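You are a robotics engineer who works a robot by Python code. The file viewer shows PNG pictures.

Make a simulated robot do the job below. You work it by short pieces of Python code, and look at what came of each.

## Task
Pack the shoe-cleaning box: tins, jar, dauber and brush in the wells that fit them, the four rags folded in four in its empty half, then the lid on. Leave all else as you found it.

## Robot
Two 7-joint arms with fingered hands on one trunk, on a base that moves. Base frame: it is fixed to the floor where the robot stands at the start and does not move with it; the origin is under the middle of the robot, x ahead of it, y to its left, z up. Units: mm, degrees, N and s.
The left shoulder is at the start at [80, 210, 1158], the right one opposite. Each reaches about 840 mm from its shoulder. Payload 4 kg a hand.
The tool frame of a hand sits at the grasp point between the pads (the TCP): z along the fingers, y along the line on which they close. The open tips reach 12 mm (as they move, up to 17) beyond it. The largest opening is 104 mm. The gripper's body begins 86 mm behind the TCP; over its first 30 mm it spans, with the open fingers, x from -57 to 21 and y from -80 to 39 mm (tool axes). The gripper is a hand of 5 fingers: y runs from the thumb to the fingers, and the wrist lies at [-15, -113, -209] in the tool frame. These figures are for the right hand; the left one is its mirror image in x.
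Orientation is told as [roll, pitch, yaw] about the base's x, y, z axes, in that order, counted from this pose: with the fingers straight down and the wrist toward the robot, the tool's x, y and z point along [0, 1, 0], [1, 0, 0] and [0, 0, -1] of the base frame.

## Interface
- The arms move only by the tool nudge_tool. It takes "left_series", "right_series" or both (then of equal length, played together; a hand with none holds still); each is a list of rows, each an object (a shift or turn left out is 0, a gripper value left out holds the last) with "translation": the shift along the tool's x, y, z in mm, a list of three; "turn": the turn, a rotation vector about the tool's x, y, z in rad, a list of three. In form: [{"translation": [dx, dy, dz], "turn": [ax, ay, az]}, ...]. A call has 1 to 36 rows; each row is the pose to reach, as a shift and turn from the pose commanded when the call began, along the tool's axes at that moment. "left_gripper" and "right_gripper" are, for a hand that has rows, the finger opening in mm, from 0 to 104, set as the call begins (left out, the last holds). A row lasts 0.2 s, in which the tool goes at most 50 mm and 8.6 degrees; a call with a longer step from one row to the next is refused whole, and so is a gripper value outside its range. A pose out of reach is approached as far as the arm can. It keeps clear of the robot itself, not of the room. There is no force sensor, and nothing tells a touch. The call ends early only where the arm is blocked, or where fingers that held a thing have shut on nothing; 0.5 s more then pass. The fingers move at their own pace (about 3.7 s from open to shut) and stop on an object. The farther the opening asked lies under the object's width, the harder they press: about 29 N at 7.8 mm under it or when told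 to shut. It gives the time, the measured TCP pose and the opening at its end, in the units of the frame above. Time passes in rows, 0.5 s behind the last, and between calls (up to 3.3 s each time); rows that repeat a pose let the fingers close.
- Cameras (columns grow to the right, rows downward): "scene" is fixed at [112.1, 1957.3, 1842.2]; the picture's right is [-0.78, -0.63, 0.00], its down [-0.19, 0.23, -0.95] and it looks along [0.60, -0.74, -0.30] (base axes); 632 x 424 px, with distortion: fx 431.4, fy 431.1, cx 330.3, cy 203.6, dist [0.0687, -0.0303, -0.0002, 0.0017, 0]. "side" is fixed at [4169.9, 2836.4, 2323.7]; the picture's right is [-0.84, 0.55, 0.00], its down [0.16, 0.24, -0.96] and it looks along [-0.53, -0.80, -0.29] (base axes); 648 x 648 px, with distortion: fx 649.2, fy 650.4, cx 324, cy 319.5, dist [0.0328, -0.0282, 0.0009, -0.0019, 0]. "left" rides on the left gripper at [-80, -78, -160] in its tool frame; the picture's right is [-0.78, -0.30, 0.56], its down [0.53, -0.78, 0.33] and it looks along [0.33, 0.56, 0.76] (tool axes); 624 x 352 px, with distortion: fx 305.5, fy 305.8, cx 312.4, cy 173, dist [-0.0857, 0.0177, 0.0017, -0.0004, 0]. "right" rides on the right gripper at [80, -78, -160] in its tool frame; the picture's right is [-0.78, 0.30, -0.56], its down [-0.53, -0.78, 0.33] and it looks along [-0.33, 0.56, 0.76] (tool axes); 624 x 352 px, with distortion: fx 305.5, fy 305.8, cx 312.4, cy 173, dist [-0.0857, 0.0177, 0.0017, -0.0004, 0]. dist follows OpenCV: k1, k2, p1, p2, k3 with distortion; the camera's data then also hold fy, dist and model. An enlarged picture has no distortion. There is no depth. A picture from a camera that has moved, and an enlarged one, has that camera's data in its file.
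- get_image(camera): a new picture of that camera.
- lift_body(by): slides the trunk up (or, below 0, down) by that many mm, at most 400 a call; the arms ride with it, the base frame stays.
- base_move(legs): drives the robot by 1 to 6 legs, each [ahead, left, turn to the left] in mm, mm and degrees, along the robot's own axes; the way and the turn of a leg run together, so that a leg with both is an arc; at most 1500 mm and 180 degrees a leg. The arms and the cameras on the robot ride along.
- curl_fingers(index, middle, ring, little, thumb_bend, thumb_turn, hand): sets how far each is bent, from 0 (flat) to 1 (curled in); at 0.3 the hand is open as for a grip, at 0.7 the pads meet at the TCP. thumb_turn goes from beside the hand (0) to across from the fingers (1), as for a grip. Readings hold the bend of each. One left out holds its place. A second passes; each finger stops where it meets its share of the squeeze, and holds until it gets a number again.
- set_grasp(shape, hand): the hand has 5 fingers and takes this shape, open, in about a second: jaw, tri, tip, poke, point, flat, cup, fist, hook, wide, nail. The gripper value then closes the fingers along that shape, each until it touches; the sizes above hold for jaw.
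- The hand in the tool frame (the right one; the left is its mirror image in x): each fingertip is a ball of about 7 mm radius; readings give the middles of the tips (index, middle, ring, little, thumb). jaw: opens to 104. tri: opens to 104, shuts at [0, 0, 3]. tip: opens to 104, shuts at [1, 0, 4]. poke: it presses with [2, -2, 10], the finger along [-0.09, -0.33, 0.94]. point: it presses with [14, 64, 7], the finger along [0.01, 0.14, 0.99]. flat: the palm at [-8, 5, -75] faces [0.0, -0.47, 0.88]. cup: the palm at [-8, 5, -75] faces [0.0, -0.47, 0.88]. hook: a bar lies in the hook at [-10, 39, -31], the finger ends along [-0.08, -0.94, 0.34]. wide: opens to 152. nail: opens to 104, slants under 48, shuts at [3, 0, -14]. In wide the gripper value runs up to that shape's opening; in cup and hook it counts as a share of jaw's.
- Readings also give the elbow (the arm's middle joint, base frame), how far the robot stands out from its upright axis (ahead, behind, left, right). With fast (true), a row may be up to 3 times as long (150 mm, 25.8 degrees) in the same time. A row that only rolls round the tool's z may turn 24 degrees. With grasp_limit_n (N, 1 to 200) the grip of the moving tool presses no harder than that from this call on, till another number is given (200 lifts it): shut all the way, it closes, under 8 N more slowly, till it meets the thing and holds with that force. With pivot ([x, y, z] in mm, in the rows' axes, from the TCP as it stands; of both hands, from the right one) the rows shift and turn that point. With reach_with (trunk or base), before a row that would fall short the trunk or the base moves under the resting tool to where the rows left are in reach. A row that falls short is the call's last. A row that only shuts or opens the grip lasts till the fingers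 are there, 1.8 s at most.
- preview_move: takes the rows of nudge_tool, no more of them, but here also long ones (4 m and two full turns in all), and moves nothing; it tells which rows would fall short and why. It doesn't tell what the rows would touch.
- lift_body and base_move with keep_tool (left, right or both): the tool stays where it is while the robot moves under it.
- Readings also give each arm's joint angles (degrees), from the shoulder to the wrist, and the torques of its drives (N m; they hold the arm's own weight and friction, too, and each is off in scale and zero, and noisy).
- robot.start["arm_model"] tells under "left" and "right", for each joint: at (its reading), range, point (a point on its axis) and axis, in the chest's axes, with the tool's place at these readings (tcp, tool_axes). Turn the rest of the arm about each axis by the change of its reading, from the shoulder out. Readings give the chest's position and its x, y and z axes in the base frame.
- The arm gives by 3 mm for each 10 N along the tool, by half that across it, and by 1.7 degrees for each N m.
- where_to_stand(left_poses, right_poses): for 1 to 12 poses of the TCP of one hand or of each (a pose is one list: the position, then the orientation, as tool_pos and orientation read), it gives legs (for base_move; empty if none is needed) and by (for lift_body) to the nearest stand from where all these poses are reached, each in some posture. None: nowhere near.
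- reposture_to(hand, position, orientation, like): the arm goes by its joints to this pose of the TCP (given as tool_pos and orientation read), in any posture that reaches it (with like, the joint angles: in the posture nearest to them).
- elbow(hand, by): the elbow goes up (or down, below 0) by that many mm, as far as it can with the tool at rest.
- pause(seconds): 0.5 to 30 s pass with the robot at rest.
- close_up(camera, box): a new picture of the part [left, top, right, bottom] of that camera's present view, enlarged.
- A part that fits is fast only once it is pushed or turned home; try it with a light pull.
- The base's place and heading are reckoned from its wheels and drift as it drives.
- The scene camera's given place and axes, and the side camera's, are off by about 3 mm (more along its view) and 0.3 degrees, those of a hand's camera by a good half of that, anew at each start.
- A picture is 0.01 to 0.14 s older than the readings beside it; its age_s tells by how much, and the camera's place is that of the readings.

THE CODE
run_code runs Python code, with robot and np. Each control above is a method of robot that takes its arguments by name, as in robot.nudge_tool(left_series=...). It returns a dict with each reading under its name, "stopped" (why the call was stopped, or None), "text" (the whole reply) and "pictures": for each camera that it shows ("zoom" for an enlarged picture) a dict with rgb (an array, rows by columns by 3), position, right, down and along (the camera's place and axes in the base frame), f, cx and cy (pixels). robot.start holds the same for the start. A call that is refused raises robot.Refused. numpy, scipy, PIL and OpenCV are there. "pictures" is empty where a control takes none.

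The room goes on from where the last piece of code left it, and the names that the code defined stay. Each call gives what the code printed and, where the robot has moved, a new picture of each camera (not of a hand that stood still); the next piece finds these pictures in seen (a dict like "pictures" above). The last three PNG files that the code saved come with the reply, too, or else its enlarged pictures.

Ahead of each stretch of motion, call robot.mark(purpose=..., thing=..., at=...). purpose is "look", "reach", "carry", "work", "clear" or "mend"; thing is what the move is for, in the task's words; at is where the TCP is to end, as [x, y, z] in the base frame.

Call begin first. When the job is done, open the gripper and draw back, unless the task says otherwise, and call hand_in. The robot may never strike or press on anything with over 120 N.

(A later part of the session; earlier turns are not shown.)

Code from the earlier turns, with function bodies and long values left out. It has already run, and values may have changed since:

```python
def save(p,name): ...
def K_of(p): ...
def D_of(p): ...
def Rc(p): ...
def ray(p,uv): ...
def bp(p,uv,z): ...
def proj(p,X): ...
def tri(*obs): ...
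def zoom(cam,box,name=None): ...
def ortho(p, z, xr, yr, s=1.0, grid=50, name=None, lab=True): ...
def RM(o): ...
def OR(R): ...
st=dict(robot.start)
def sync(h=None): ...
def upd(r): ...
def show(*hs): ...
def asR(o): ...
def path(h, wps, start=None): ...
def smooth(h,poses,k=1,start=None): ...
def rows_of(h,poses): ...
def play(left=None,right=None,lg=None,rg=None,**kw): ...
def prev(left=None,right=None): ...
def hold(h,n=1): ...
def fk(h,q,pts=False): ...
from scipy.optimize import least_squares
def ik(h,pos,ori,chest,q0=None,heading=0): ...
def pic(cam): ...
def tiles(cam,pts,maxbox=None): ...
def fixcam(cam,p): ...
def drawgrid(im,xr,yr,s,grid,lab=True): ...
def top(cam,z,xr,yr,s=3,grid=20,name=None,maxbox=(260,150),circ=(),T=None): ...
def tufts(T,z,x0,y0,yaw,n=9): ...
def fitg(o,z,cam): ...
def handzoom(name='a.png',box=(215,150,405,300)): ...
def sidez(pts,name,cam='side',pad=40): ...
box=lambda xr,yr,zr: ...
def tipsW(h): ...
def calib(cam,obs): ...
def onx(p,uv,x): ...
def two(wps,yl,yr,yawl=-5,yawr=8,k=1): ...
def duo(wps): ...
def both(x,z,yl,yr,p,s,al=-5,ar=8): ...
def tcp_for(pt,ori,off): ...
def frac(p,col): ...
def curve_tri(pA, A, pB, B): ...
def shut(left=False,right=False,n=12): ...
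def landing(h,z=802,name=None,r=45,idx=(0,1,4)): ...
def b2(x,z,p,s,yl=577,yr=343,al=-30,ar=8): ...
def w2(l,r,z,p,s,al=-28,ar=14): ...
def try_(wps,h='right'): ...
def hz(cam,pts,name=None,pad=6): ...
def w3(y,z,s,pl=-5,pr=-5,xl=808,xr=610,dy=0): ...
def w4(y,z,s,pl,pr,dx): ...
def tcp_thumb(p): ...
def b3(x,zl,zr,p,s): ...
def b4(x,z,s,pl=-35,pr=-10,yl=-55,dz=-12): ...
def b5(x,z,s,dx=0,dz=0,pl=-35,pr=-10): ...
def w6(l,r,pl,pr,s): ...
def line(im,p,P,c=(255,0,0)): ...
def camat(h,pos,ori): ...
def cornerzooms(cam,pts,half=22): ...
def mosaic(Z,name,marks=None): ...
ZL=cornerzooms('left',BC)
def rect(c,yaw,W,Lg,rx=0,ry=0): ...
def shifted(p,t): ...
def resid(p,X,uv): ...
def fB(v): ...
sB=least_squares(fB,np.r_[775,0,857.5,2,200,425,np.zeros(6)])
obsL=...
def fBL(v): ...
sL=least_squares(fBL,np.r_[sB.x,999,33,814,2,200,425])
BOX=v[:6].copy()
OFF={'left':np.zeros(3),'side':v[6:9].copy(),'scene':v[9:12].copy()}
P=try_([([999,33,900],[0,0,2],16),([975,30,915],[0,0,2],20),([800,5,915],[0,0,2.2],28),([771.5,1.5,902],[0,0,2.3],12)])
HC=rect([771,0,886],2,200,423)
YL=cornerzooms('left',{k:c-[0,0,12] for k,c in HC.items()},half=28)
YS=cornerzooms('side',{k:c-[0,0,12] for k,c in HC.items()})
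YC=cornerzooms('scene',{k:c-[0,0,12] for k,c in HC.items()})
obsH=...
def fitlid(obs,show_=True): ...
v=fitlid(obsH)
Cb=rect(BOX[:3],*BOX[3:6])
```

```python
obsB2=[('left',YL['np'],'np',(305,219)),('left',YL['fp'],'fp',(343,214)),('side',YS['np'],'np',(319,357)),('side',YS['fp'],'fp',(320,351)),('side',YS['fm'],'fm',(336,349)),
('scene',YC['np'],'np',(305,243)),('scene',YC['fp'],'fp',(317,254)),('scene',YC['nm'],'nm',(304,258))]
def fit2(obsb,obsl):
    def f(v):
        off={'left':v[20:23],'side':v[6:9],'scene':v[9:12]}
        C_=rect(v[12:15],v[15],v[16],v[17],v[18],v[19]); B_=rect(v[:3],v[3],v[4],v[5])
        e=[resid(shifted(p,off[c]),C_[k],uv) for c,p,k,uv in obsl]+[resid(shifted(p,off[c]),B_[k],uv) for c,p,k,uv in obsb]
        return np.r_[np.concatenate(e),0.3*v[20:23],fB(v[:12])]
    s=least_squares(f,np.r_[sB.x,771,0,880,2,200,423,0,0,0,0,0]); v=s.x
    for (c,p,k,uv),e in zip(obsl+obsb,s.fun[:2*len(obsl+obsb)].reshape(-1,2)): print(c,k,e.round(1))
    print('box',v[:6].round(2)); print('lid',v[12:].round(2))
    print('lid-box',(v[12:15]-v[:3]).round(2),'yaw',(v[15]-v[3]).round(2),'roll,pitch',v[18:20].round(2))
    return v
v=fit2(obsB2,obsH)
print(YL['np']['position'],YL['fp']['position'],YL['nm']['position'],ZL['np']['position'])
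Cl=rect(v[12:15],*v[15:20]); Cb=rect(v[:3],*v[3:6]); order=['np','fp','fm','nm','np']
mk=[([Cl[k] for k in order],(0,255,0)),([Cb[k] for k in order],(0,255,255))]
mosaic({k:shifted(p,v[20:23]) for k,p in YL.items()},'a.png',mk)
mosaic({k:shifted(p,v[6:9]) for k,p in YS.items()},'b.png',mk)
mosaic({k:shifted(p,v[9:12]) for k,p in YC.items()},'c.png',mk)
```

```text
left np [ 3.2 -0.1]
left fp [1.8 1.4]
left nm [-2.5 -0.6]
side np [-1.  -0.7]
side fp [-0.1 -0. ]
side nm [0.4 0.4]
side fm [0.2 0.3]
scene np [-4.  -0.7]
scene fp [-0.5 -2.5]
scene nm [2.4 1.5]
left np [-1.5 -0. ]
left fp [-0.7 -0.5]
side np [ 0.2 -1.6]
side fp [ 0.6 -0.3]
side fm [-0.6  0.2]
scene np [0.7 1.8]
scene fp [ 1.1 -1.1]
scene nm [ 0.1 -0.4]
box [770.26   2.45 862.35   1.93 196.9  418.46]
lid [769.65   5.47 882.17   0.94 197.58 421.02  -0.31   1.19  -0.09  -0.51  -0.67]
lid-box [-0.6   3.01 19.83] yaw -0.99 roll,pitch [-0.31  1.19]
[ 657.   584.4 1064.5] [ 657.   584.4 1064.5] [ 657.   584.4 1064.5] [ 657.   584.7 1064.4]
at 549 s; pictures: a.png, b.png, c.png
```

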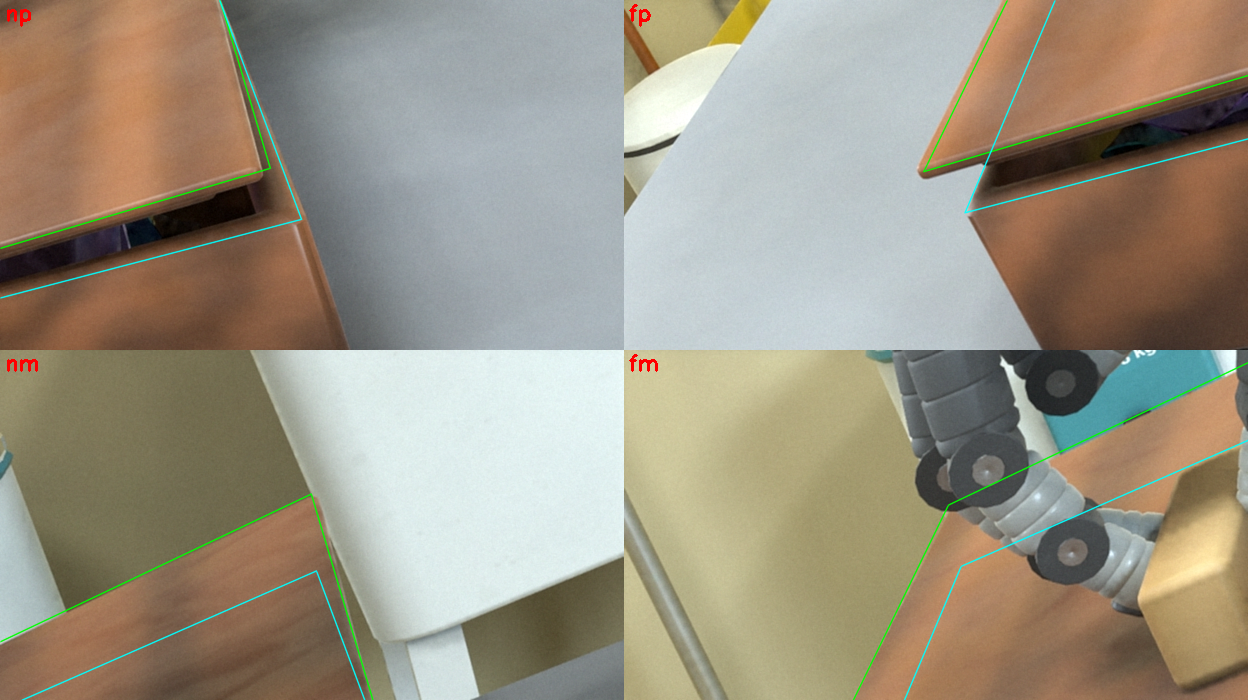

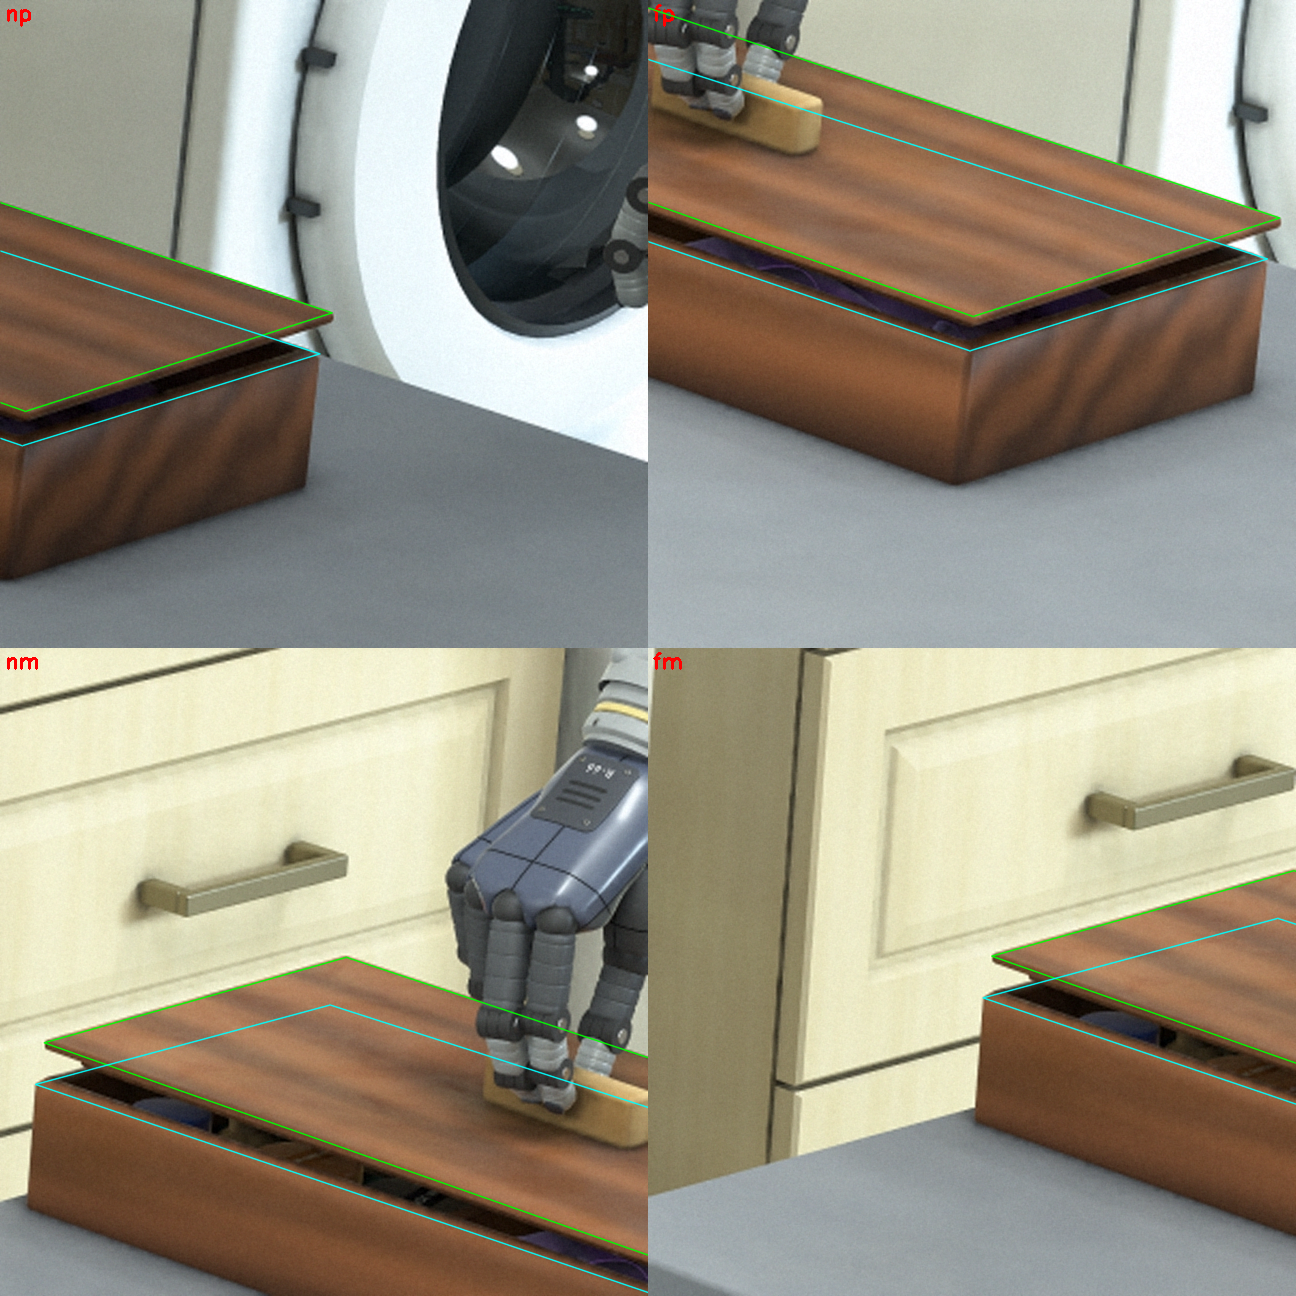

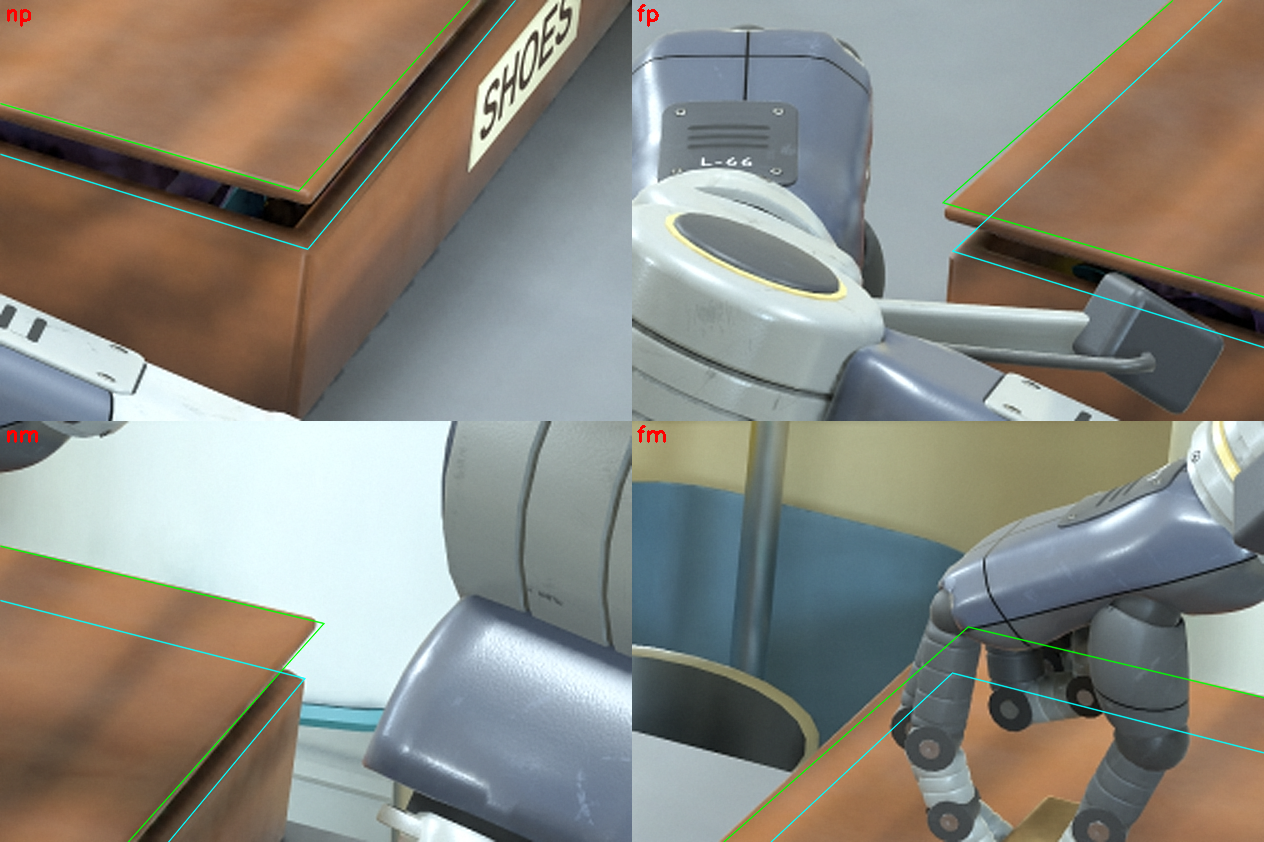

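```python
YL2=cornerzooms('left',{k:c-[0,0,12] for k,c in HC.items()},half=28)
YS2=cornerzooms('side',{k:c-[0,0,12] for k,c in HC.items()})
YC2=cornerzooms('scene',{k:c-[0,0,12] for k,c in HC.items()})
print([ (k,p.get('age_s')) for Z in (YL,YS,YC,YL2,YS2,YC2) for k,p in Z.items()])
mosaic({k:shifted(p,v[20:23]) for k,p in YL2.items()},'a.png',mk)
mosaic({k:shifted(p,v[6:9]) for k,p in YS2.items()},'b.png',mk)
mosaic({k:shifted(p,v[9:12]) for k,p in YC2.items()},'c.png',mk)
```

```text
[('np', 0.021), ('fp', 0.021), ('nm', 0.021), ('fm', 0.021), ('np', 0.103), ('fp', 0.103), ('nm', 0.103), ('fm', 0.103), ('np', 0.092), ('fp', 0.092), ('nm', 0.092), ('fm', 0.092), ('np', 0.021), ('fp', 0.021), ('nm', 0.021), ('fm', 0.021), ('np', 0.103), ('fp', 0.103), ('nm', 0.103), ('fm', 0.103), ('np', 0.092), ('fp', 0.092), ('nm', 0.092), ('fm', 0.092)]
at 549 s; pictures: a.png, b.png, c.png
```

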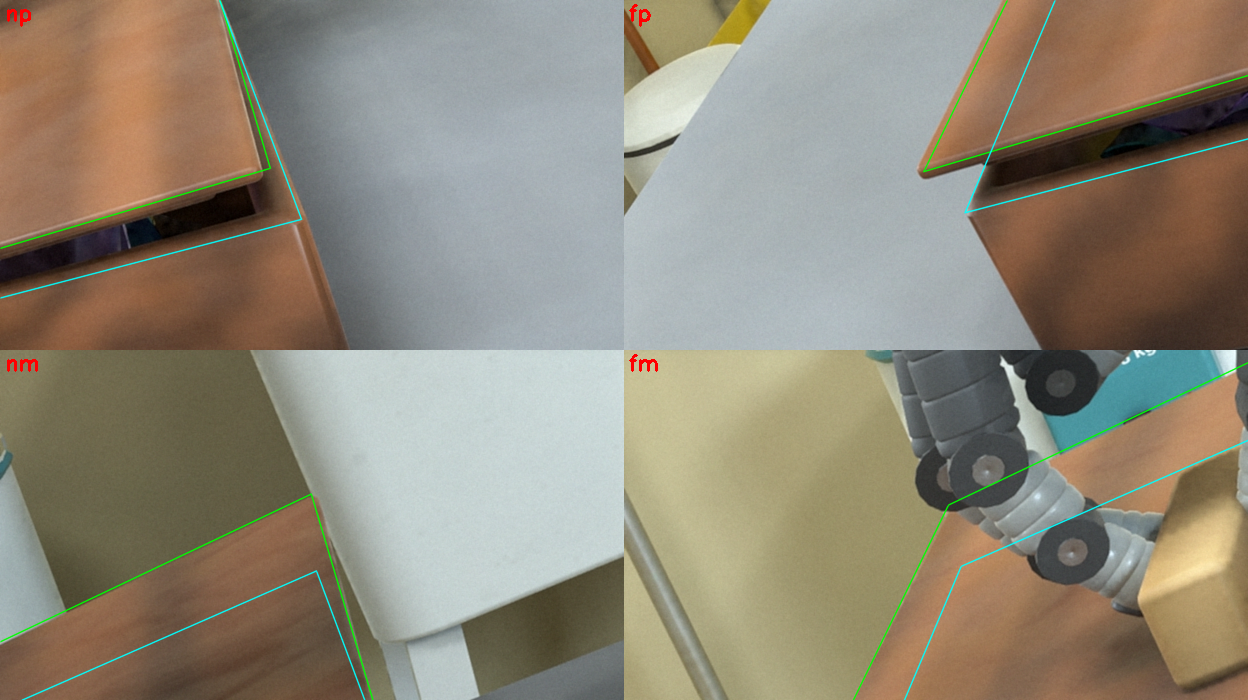

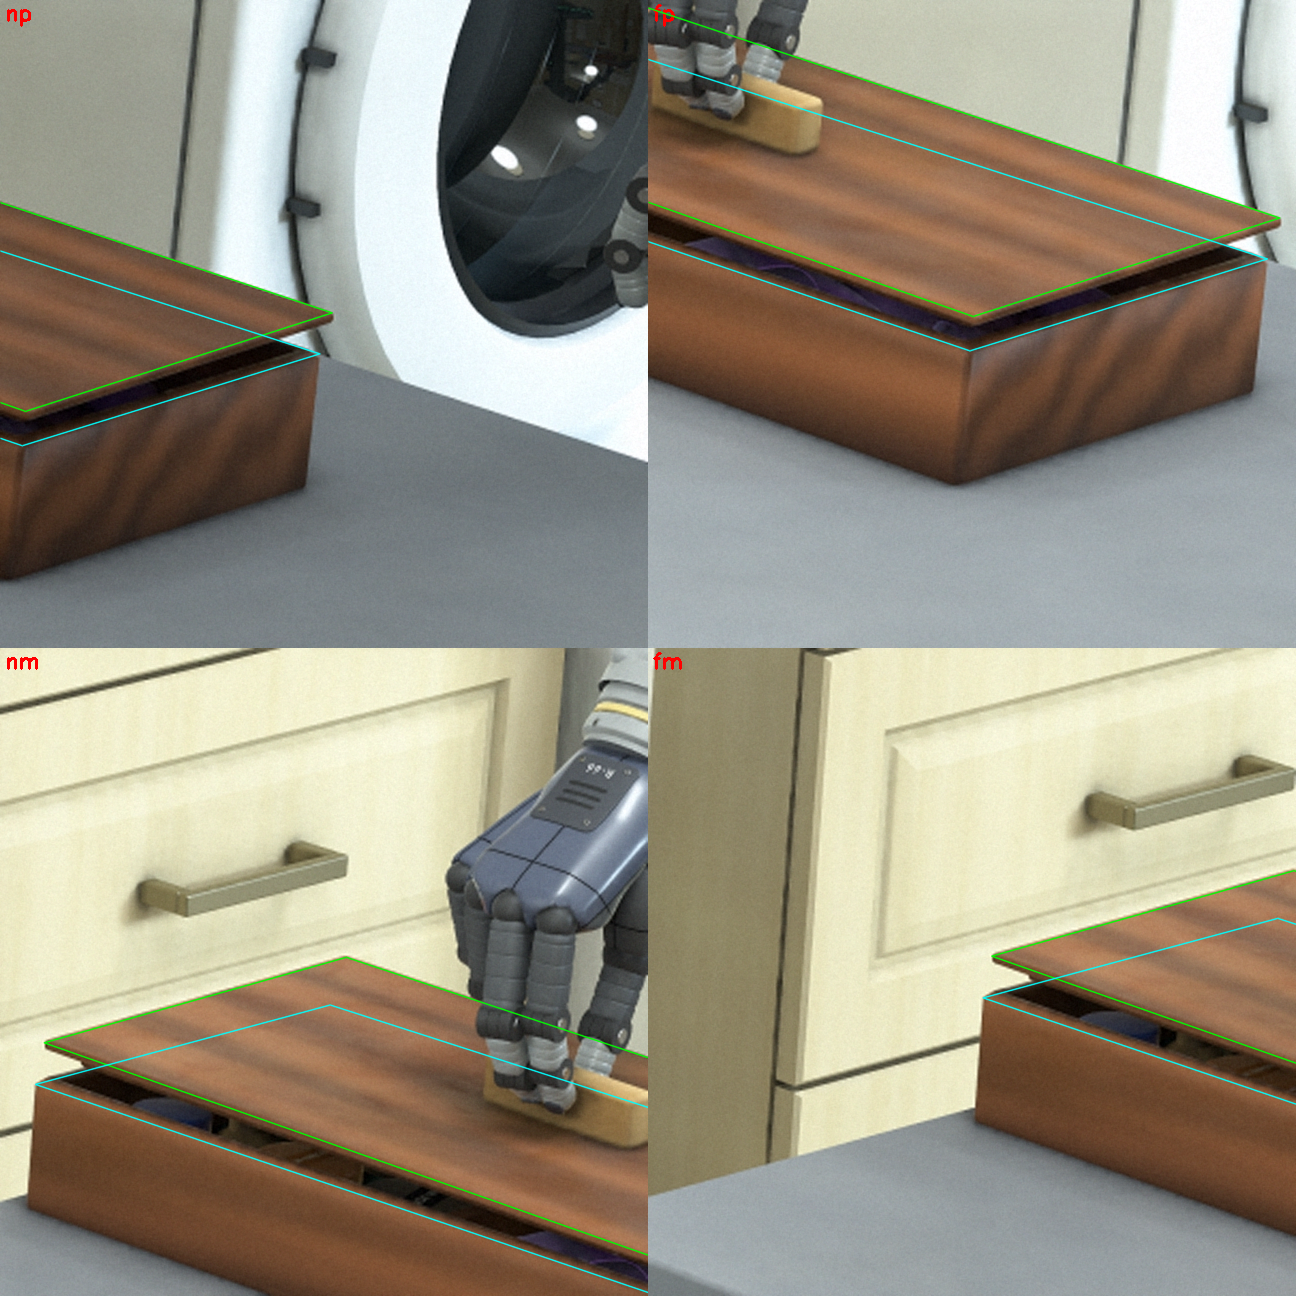

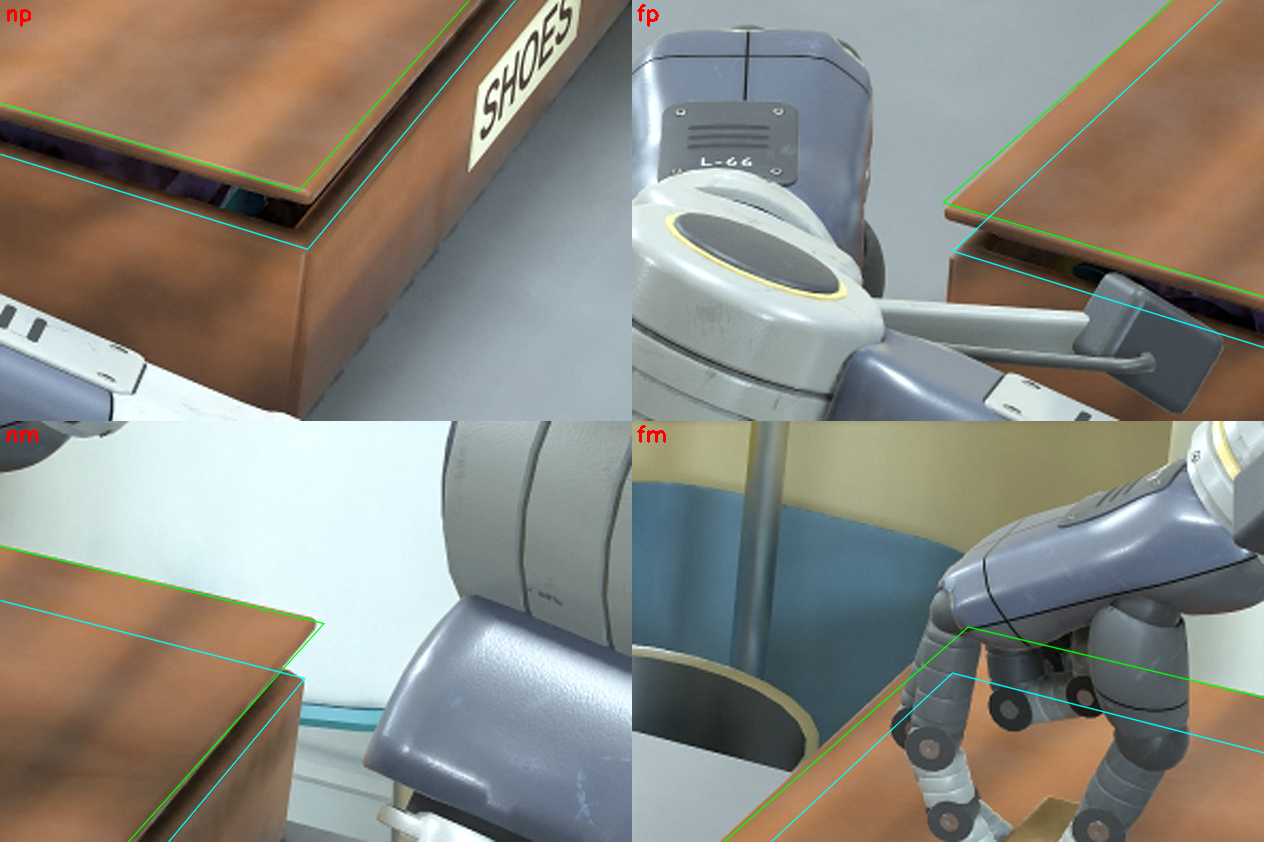

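```python
r=upd(robot.pause(seconds=1.5)); show('right'); print(tipsW('right'))
def views(pts):
    return cornerzooms('left',pts,half=28),cornerzooms('side',pts),cornerzooms('scene',pts)
PZ={k:c-[0,0,12] for k,c in HC.items()}
YL,YS,YC=views(PZ)
mosaic(YL,'a.png'); mosaic(YS,'b.png'); mosaic(YC,'c.png')
```

```text
right [771.3, 0.7, 901.3] [0.0, -0.4, 2.3] w 10.6 q [90.5, 38.3, -92.5, 110.9, 31.6, -68.1, 13.1] elb [381.0, -104.0, 1020.0]
t 550.5 base [320.8, 293.1, -0.1] chest [324.4, 291.3, 1254.5]
[[785.    11.66 897.3 ]
 [786.09  -8.01 897.  ]
 [768.13 -23.85 965.97]
 [766.62 -37.02 971.76]
 [757.83   2.86 897.81]]
at 550 s; pictures: scene, side, a.png, b.png, c.png
```

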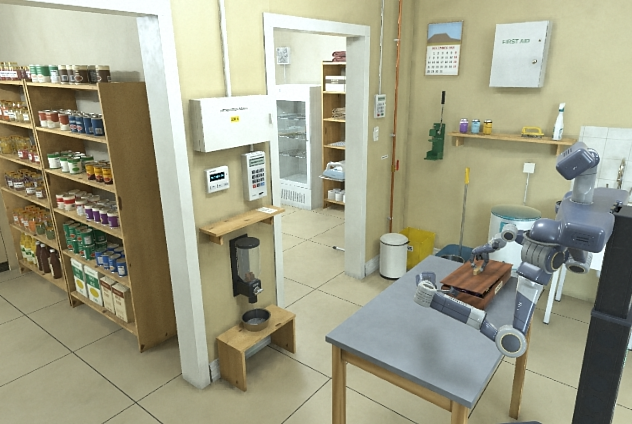

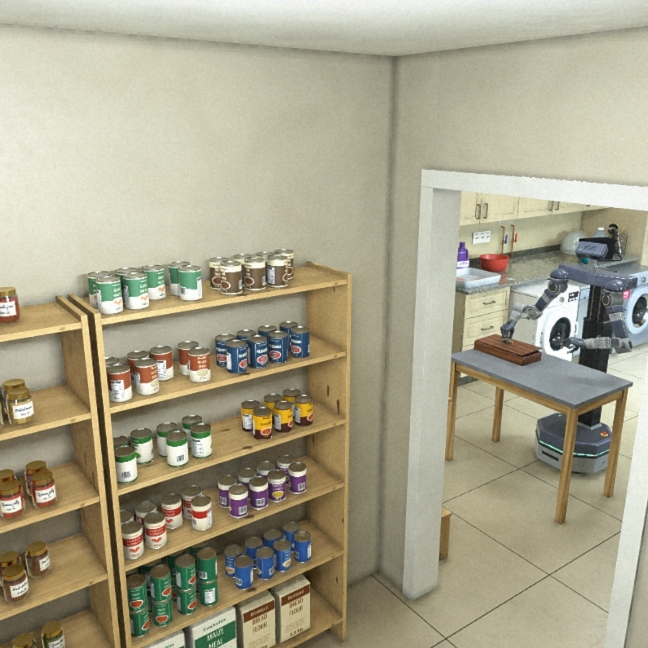

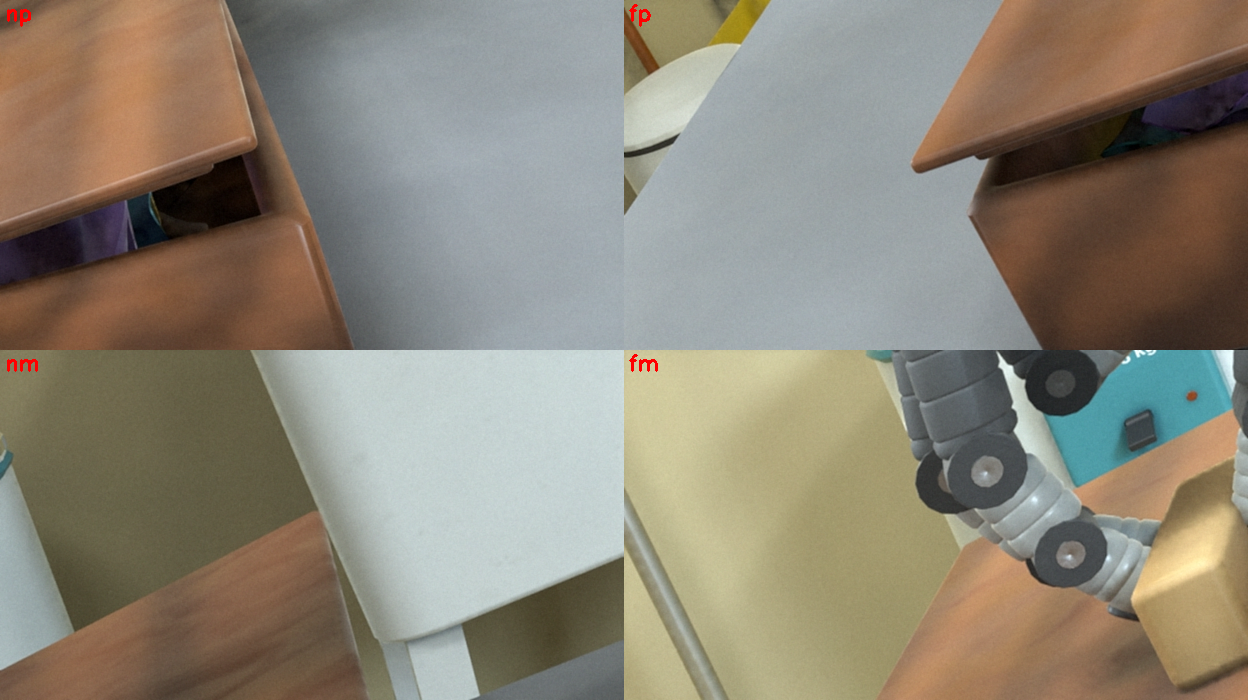

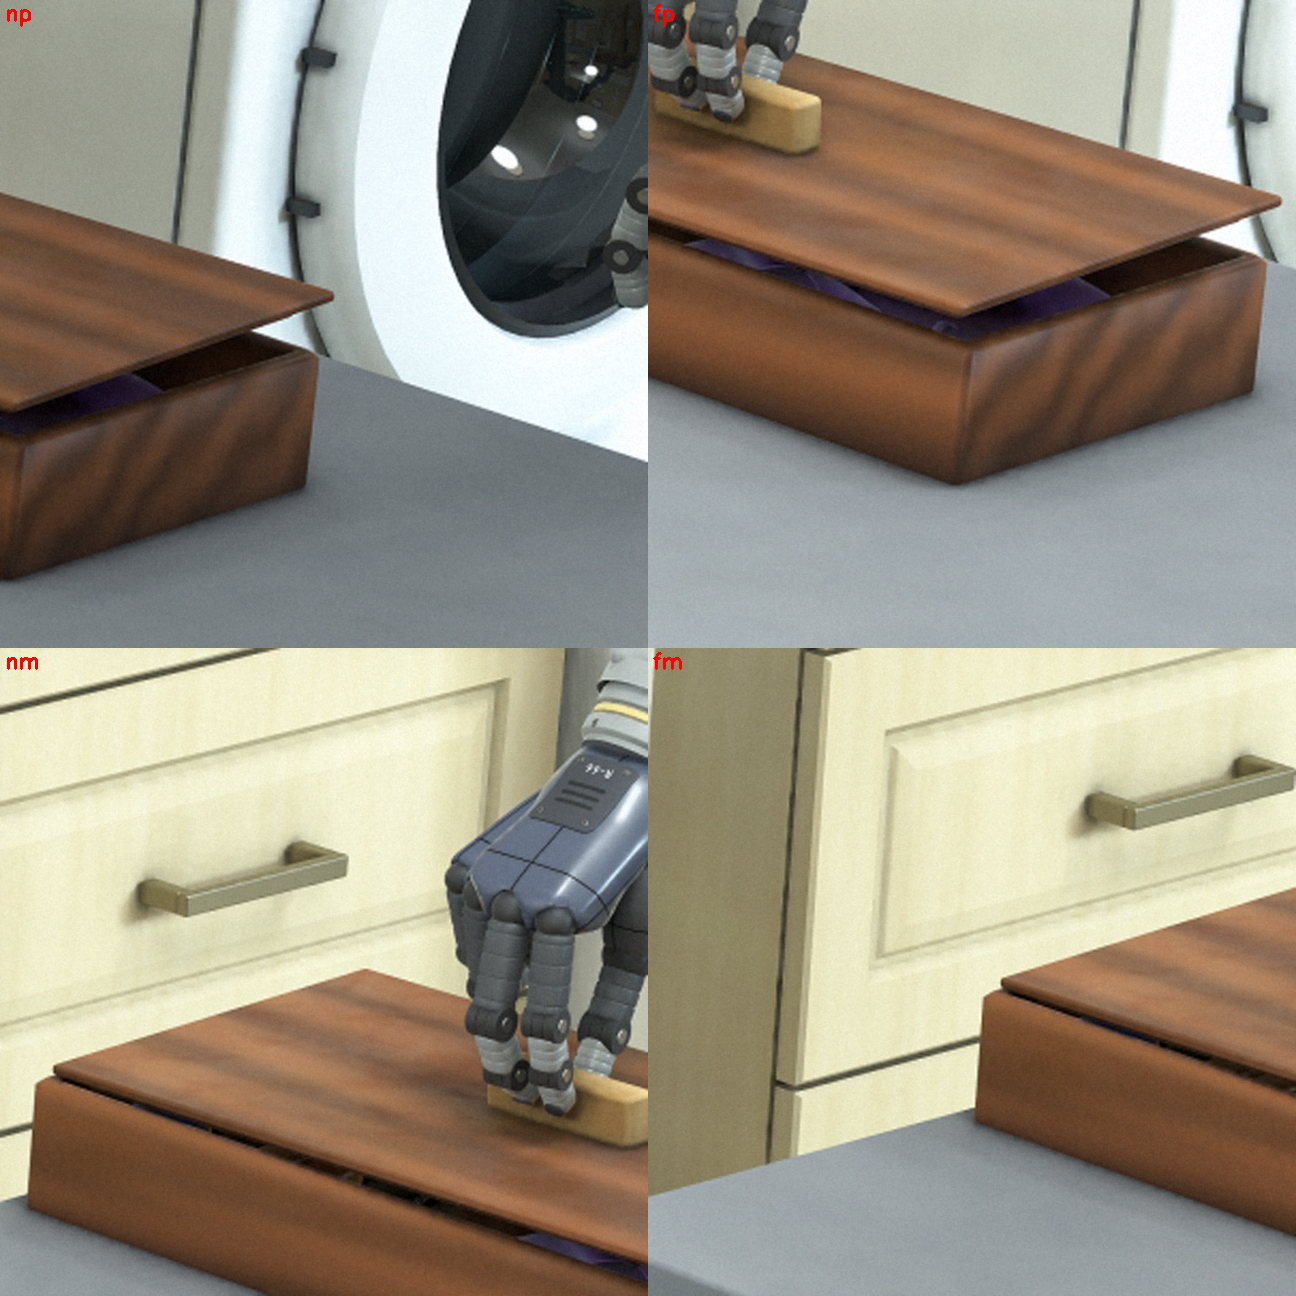

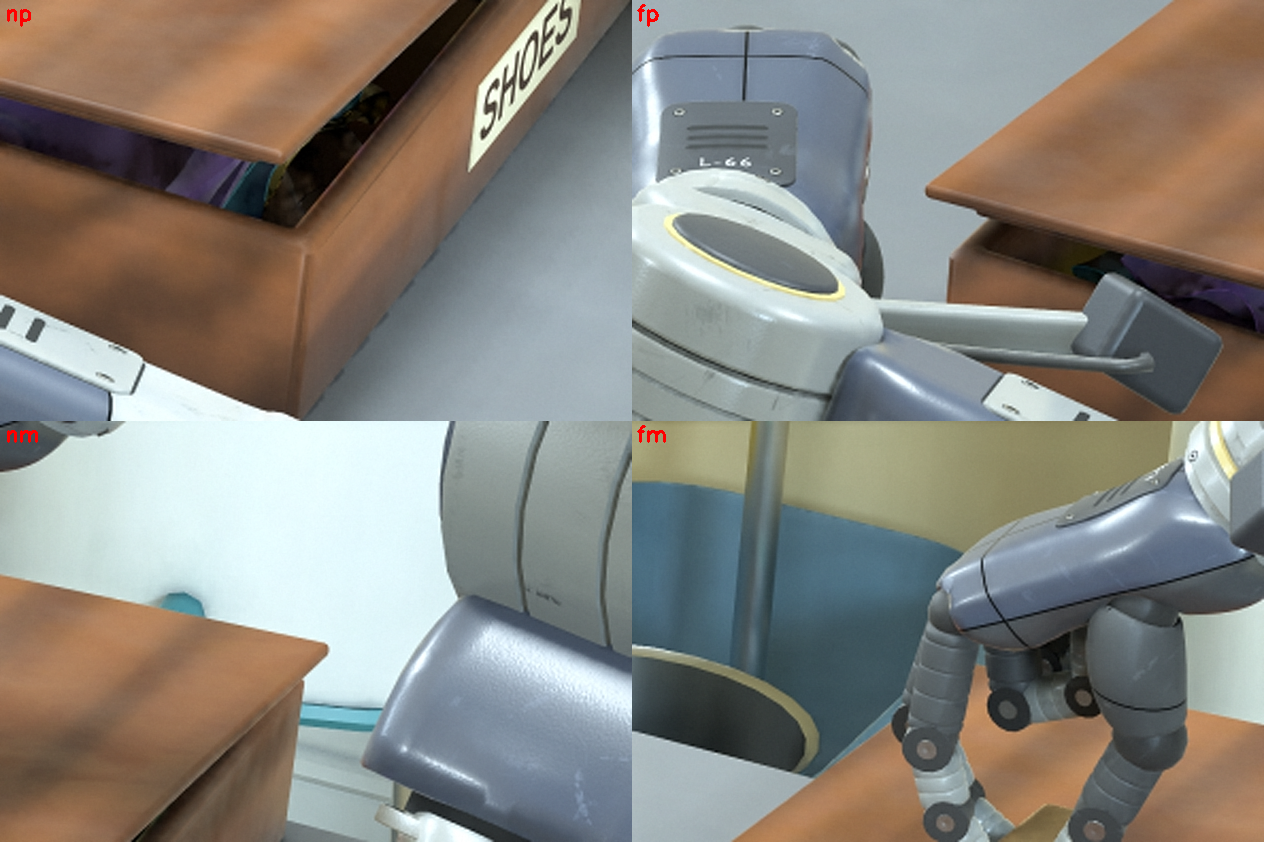

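```python
obsH=[('left',YL['np'],'np',(254,137)),('left',YL['fp'],'fp',(286,161)),('left',YL['nm'],'nm',(319,159)),('left',YL['fm'],'fm',(338,197)),
('side',YS['np'],'np',(335,292)),('side',YS['fp'],'fp',(312,308)),('side',YS['nm'],'nm',(364,321)),('side',YS['fm'],'fm',(352,330)),
('scene',YC['np'],'np',(281,152)),('scene',YC['fp'],'fp',(292,187)),('scene',YC['nm'],'nm',(330,224))]
obsB2=[('left',YL['np'],'np',(310,220)),('left',YL['fp'],'fp',(344,214)),('side',YS['np'],'np',(319,355)),('side',YS['fp'],'fp',(321,350)),('side',YS['fm'],'fm',(335,348)),
('scene',YC['np'],'np',(306,246)),('scene',YC['fp'],'fp',(317,253)),('scene',YC['nm'],'nm',(304,257))]
v=fit2(obsB2,obsH)
Cl=rect(v[12:15],*v[15:20]); Cb=rect(v[:3],*v[3:6]); print({k:(Cl[k]-Cb[k]).round(1).tolist() for k in Cb})
hz('right',box((740,800),(-40,50),(885,915)),'a.png')
hz('left',box((740,800),(-40,50),(885,935)),'b.png')
sidez(box((740,800),(-40,50),(885,935)),'c.png')
print(st['right_bend'],st['right_fingertips'])
```

```text
left np [-1.3  1.6]
left fp [-1.3  0.3]
left nm [ 2.9 -0.3]
left fm [ 0.  -0.9]
side np [-1.5 -1.3]
side fp [1.5 0.3]
side nm [-0.8 -0.8]
side fm [0.1 1.8]
scene np [2.5 1.1]
scene fp [ 0.3 -0.6]
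scene nm [-3.1 -1.5]
left np [-1.1  0. ]
left fp [ 0.6 -0.9]
side np [ 0.  -1.1]
side fp [ 0.3 -0.2]
side fm [-0.1  0.4]
scene np [0.3 1.2]
scene fp [ 0.2 -0.6]
scene nm [ 0.5 -0.4]
box [770.41   1.32 861.95   1.96 197.05 419.11]
lid [771.51   8.25 882.     0.35 200.32 414.77   1.7    3.29   0.     1.27   0.45]
lid-box [ 1.09  6.93 20.05] yaw -1.61 roll,pitch [1.7  3.29]
{'np': [5.8, 7.5, 32.0], 'fp': [8.9, 2.0, 20.5], 'nm': [-6.7, 11.8, 19.6], 'fm': [-3.6, 6.3, 8.1]}
[0.65, 0.65, 1.0, 1.0, 0.65, 1.0] [[10.4, 14.1, 4.1], [-9.3, 14.4, 4.4], [-24.4, -3.7, -64.7], [-37.5, -5.7, -70.5], [2.7, -13.4, 3.4]]
at 550 s; pictures: a.png, b.png, c.png
```

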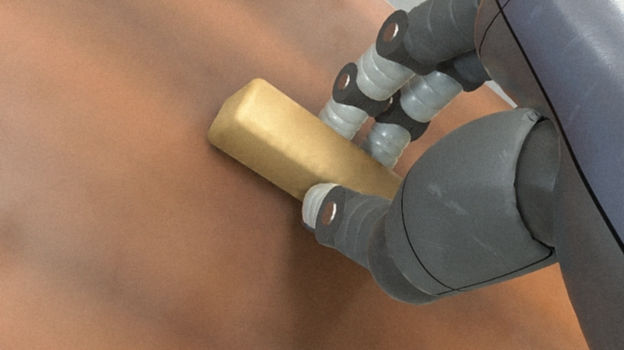

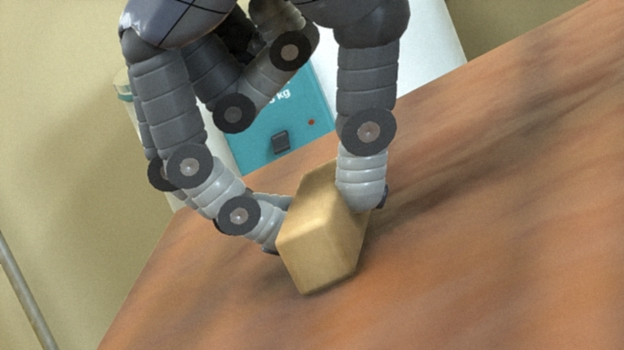

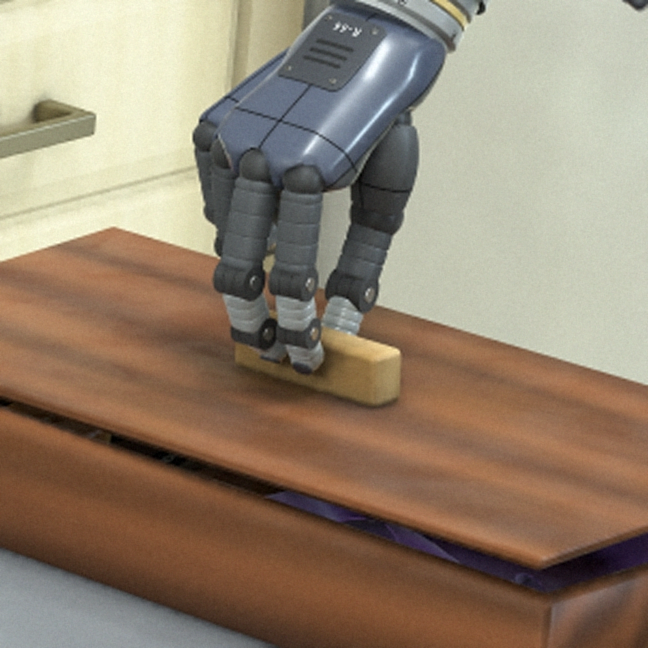

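```python
a=top('right',909.7,(720,830),(-63,67),s=6,grid=10,name='a.png')
b=top('right',886,(640,900),(-100,240),s=2.6,grid=20,name='b.png')
def fit3(obsb,obsl):
    # one yaw for each camera (their pictures differ in age), lid size fixed to the rim's + 2
    def f(v):
        off={'left':v[20:23],'side':v[6:9],'scene':v[9:12]}; yw={'left':v[15],'side':v[16],'scene':v[17]}
        B_=rect(v[:3],v[3],v[4],v[5])
        e=[resid(shifted(p,off[c]),rect(v[12:15],yw[c],v[4]+1.5,v[5]+1.5,v[18],v[19])[k],uv) for c,p,k,uv in obsl]+[resid(shifted(p,off[c]),B_[k],uv) for c,p,k,uv in obsb]
        return np.r_[np.concatenate(e),0.3*v[20:23],fB(v[:12]),2*(v[16]-v[17])]
    s=least_squares(f,np.r_[sB.x,771,0,880,2,2,2,0,0,0,0,0]); v=s.x
    print('res',s.fun[:2*len(obsl)].round(1).tolist())
    print('box',v[:6].round(2))
    print('lid-box',(v[12:15]-v[:3]).round(2),'yaw',(v[15:18]-v[3]).round(2),'roll,pitch',v[18:20].round(2))
    return v
v=fit3(obsB2,obsH)
```

```text
res [1.0, 0.1, -0.4, 0.7, 0.1, 0.5, 0.6, -0.7, -0.8, -0.5, 0.4, 0.1, 0.2, -0.7, -0.2, 1.0, -0.7, 0.4, 0.0, -1.0, -0.5, -0.5]
box [770.72  -0.07 861.5    1.95 197.68 420.43]
lid-box [ 0.34  6.15 19.86] yaw [-1.13 -2.6  -2.12] roll,pitch [2.   3.43]
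at 550 s; pictures: a.png, b.png
```

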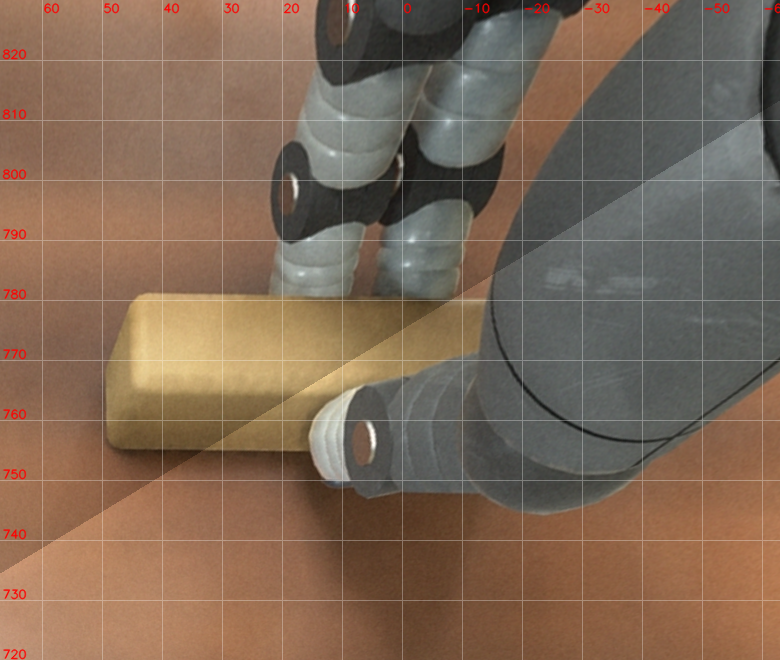

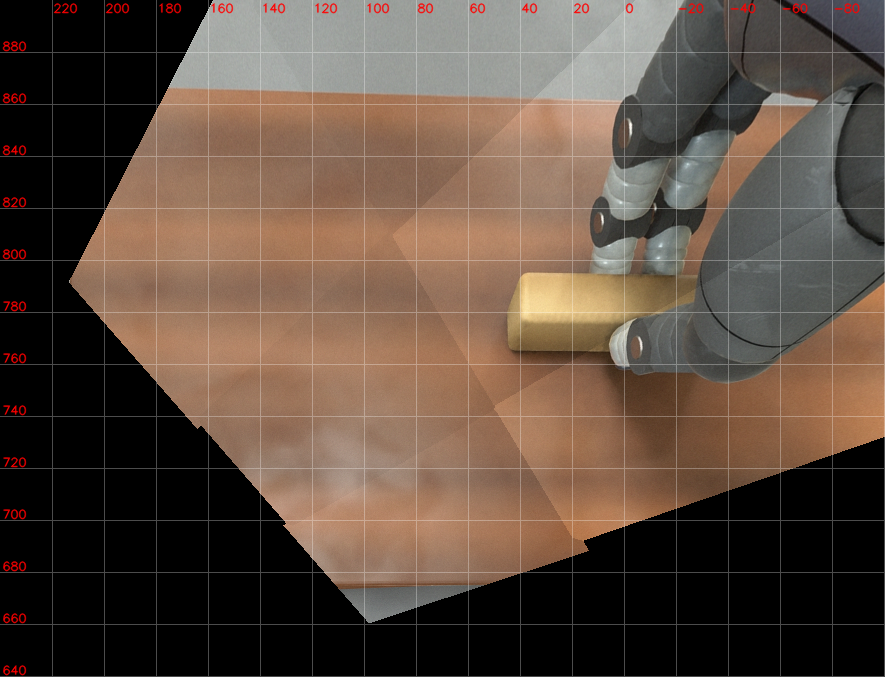

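```python
oL=[-1.8,-3.2,4.1]
r=play(right=path('right',[([770,-4.4,900],oL,3),([770,-4.4,887],oL,3.5)]))
show('right'); print(tipsW('right'))
PZ={k:c+[0,0,4] for k,c in rect(BOX[:3],*BOX[3:6]).items()}
YL,YS,YC=views(PZ)
mosaic(YL,'a.png'); mosaic(YS,'b.png'); mosaic(YC,'c.png')
```

```text
right [770.0, -3.7, 890.8] [-1.5, -3.6, 4.0] w 11.0 q [96.7, 36.7, -98.0, 110.7, 29.8, -61.7, 9.0] elb [362.0, -96.0, 1016.0]
t 552.0 base [320.8, 293.1, -0.1] chest [323.2, 292.4, 1254.7]
[[783.59   7.56 887.32]
 [784.43 -13.42 887.73]
 [763.81 -26.89 955.76]
 [762.34 -39.96 961.76]
 [758.58  -3.05 887.94]]
at 552 s; pictures: scene, right, side, a.png, b.png, c.png
```

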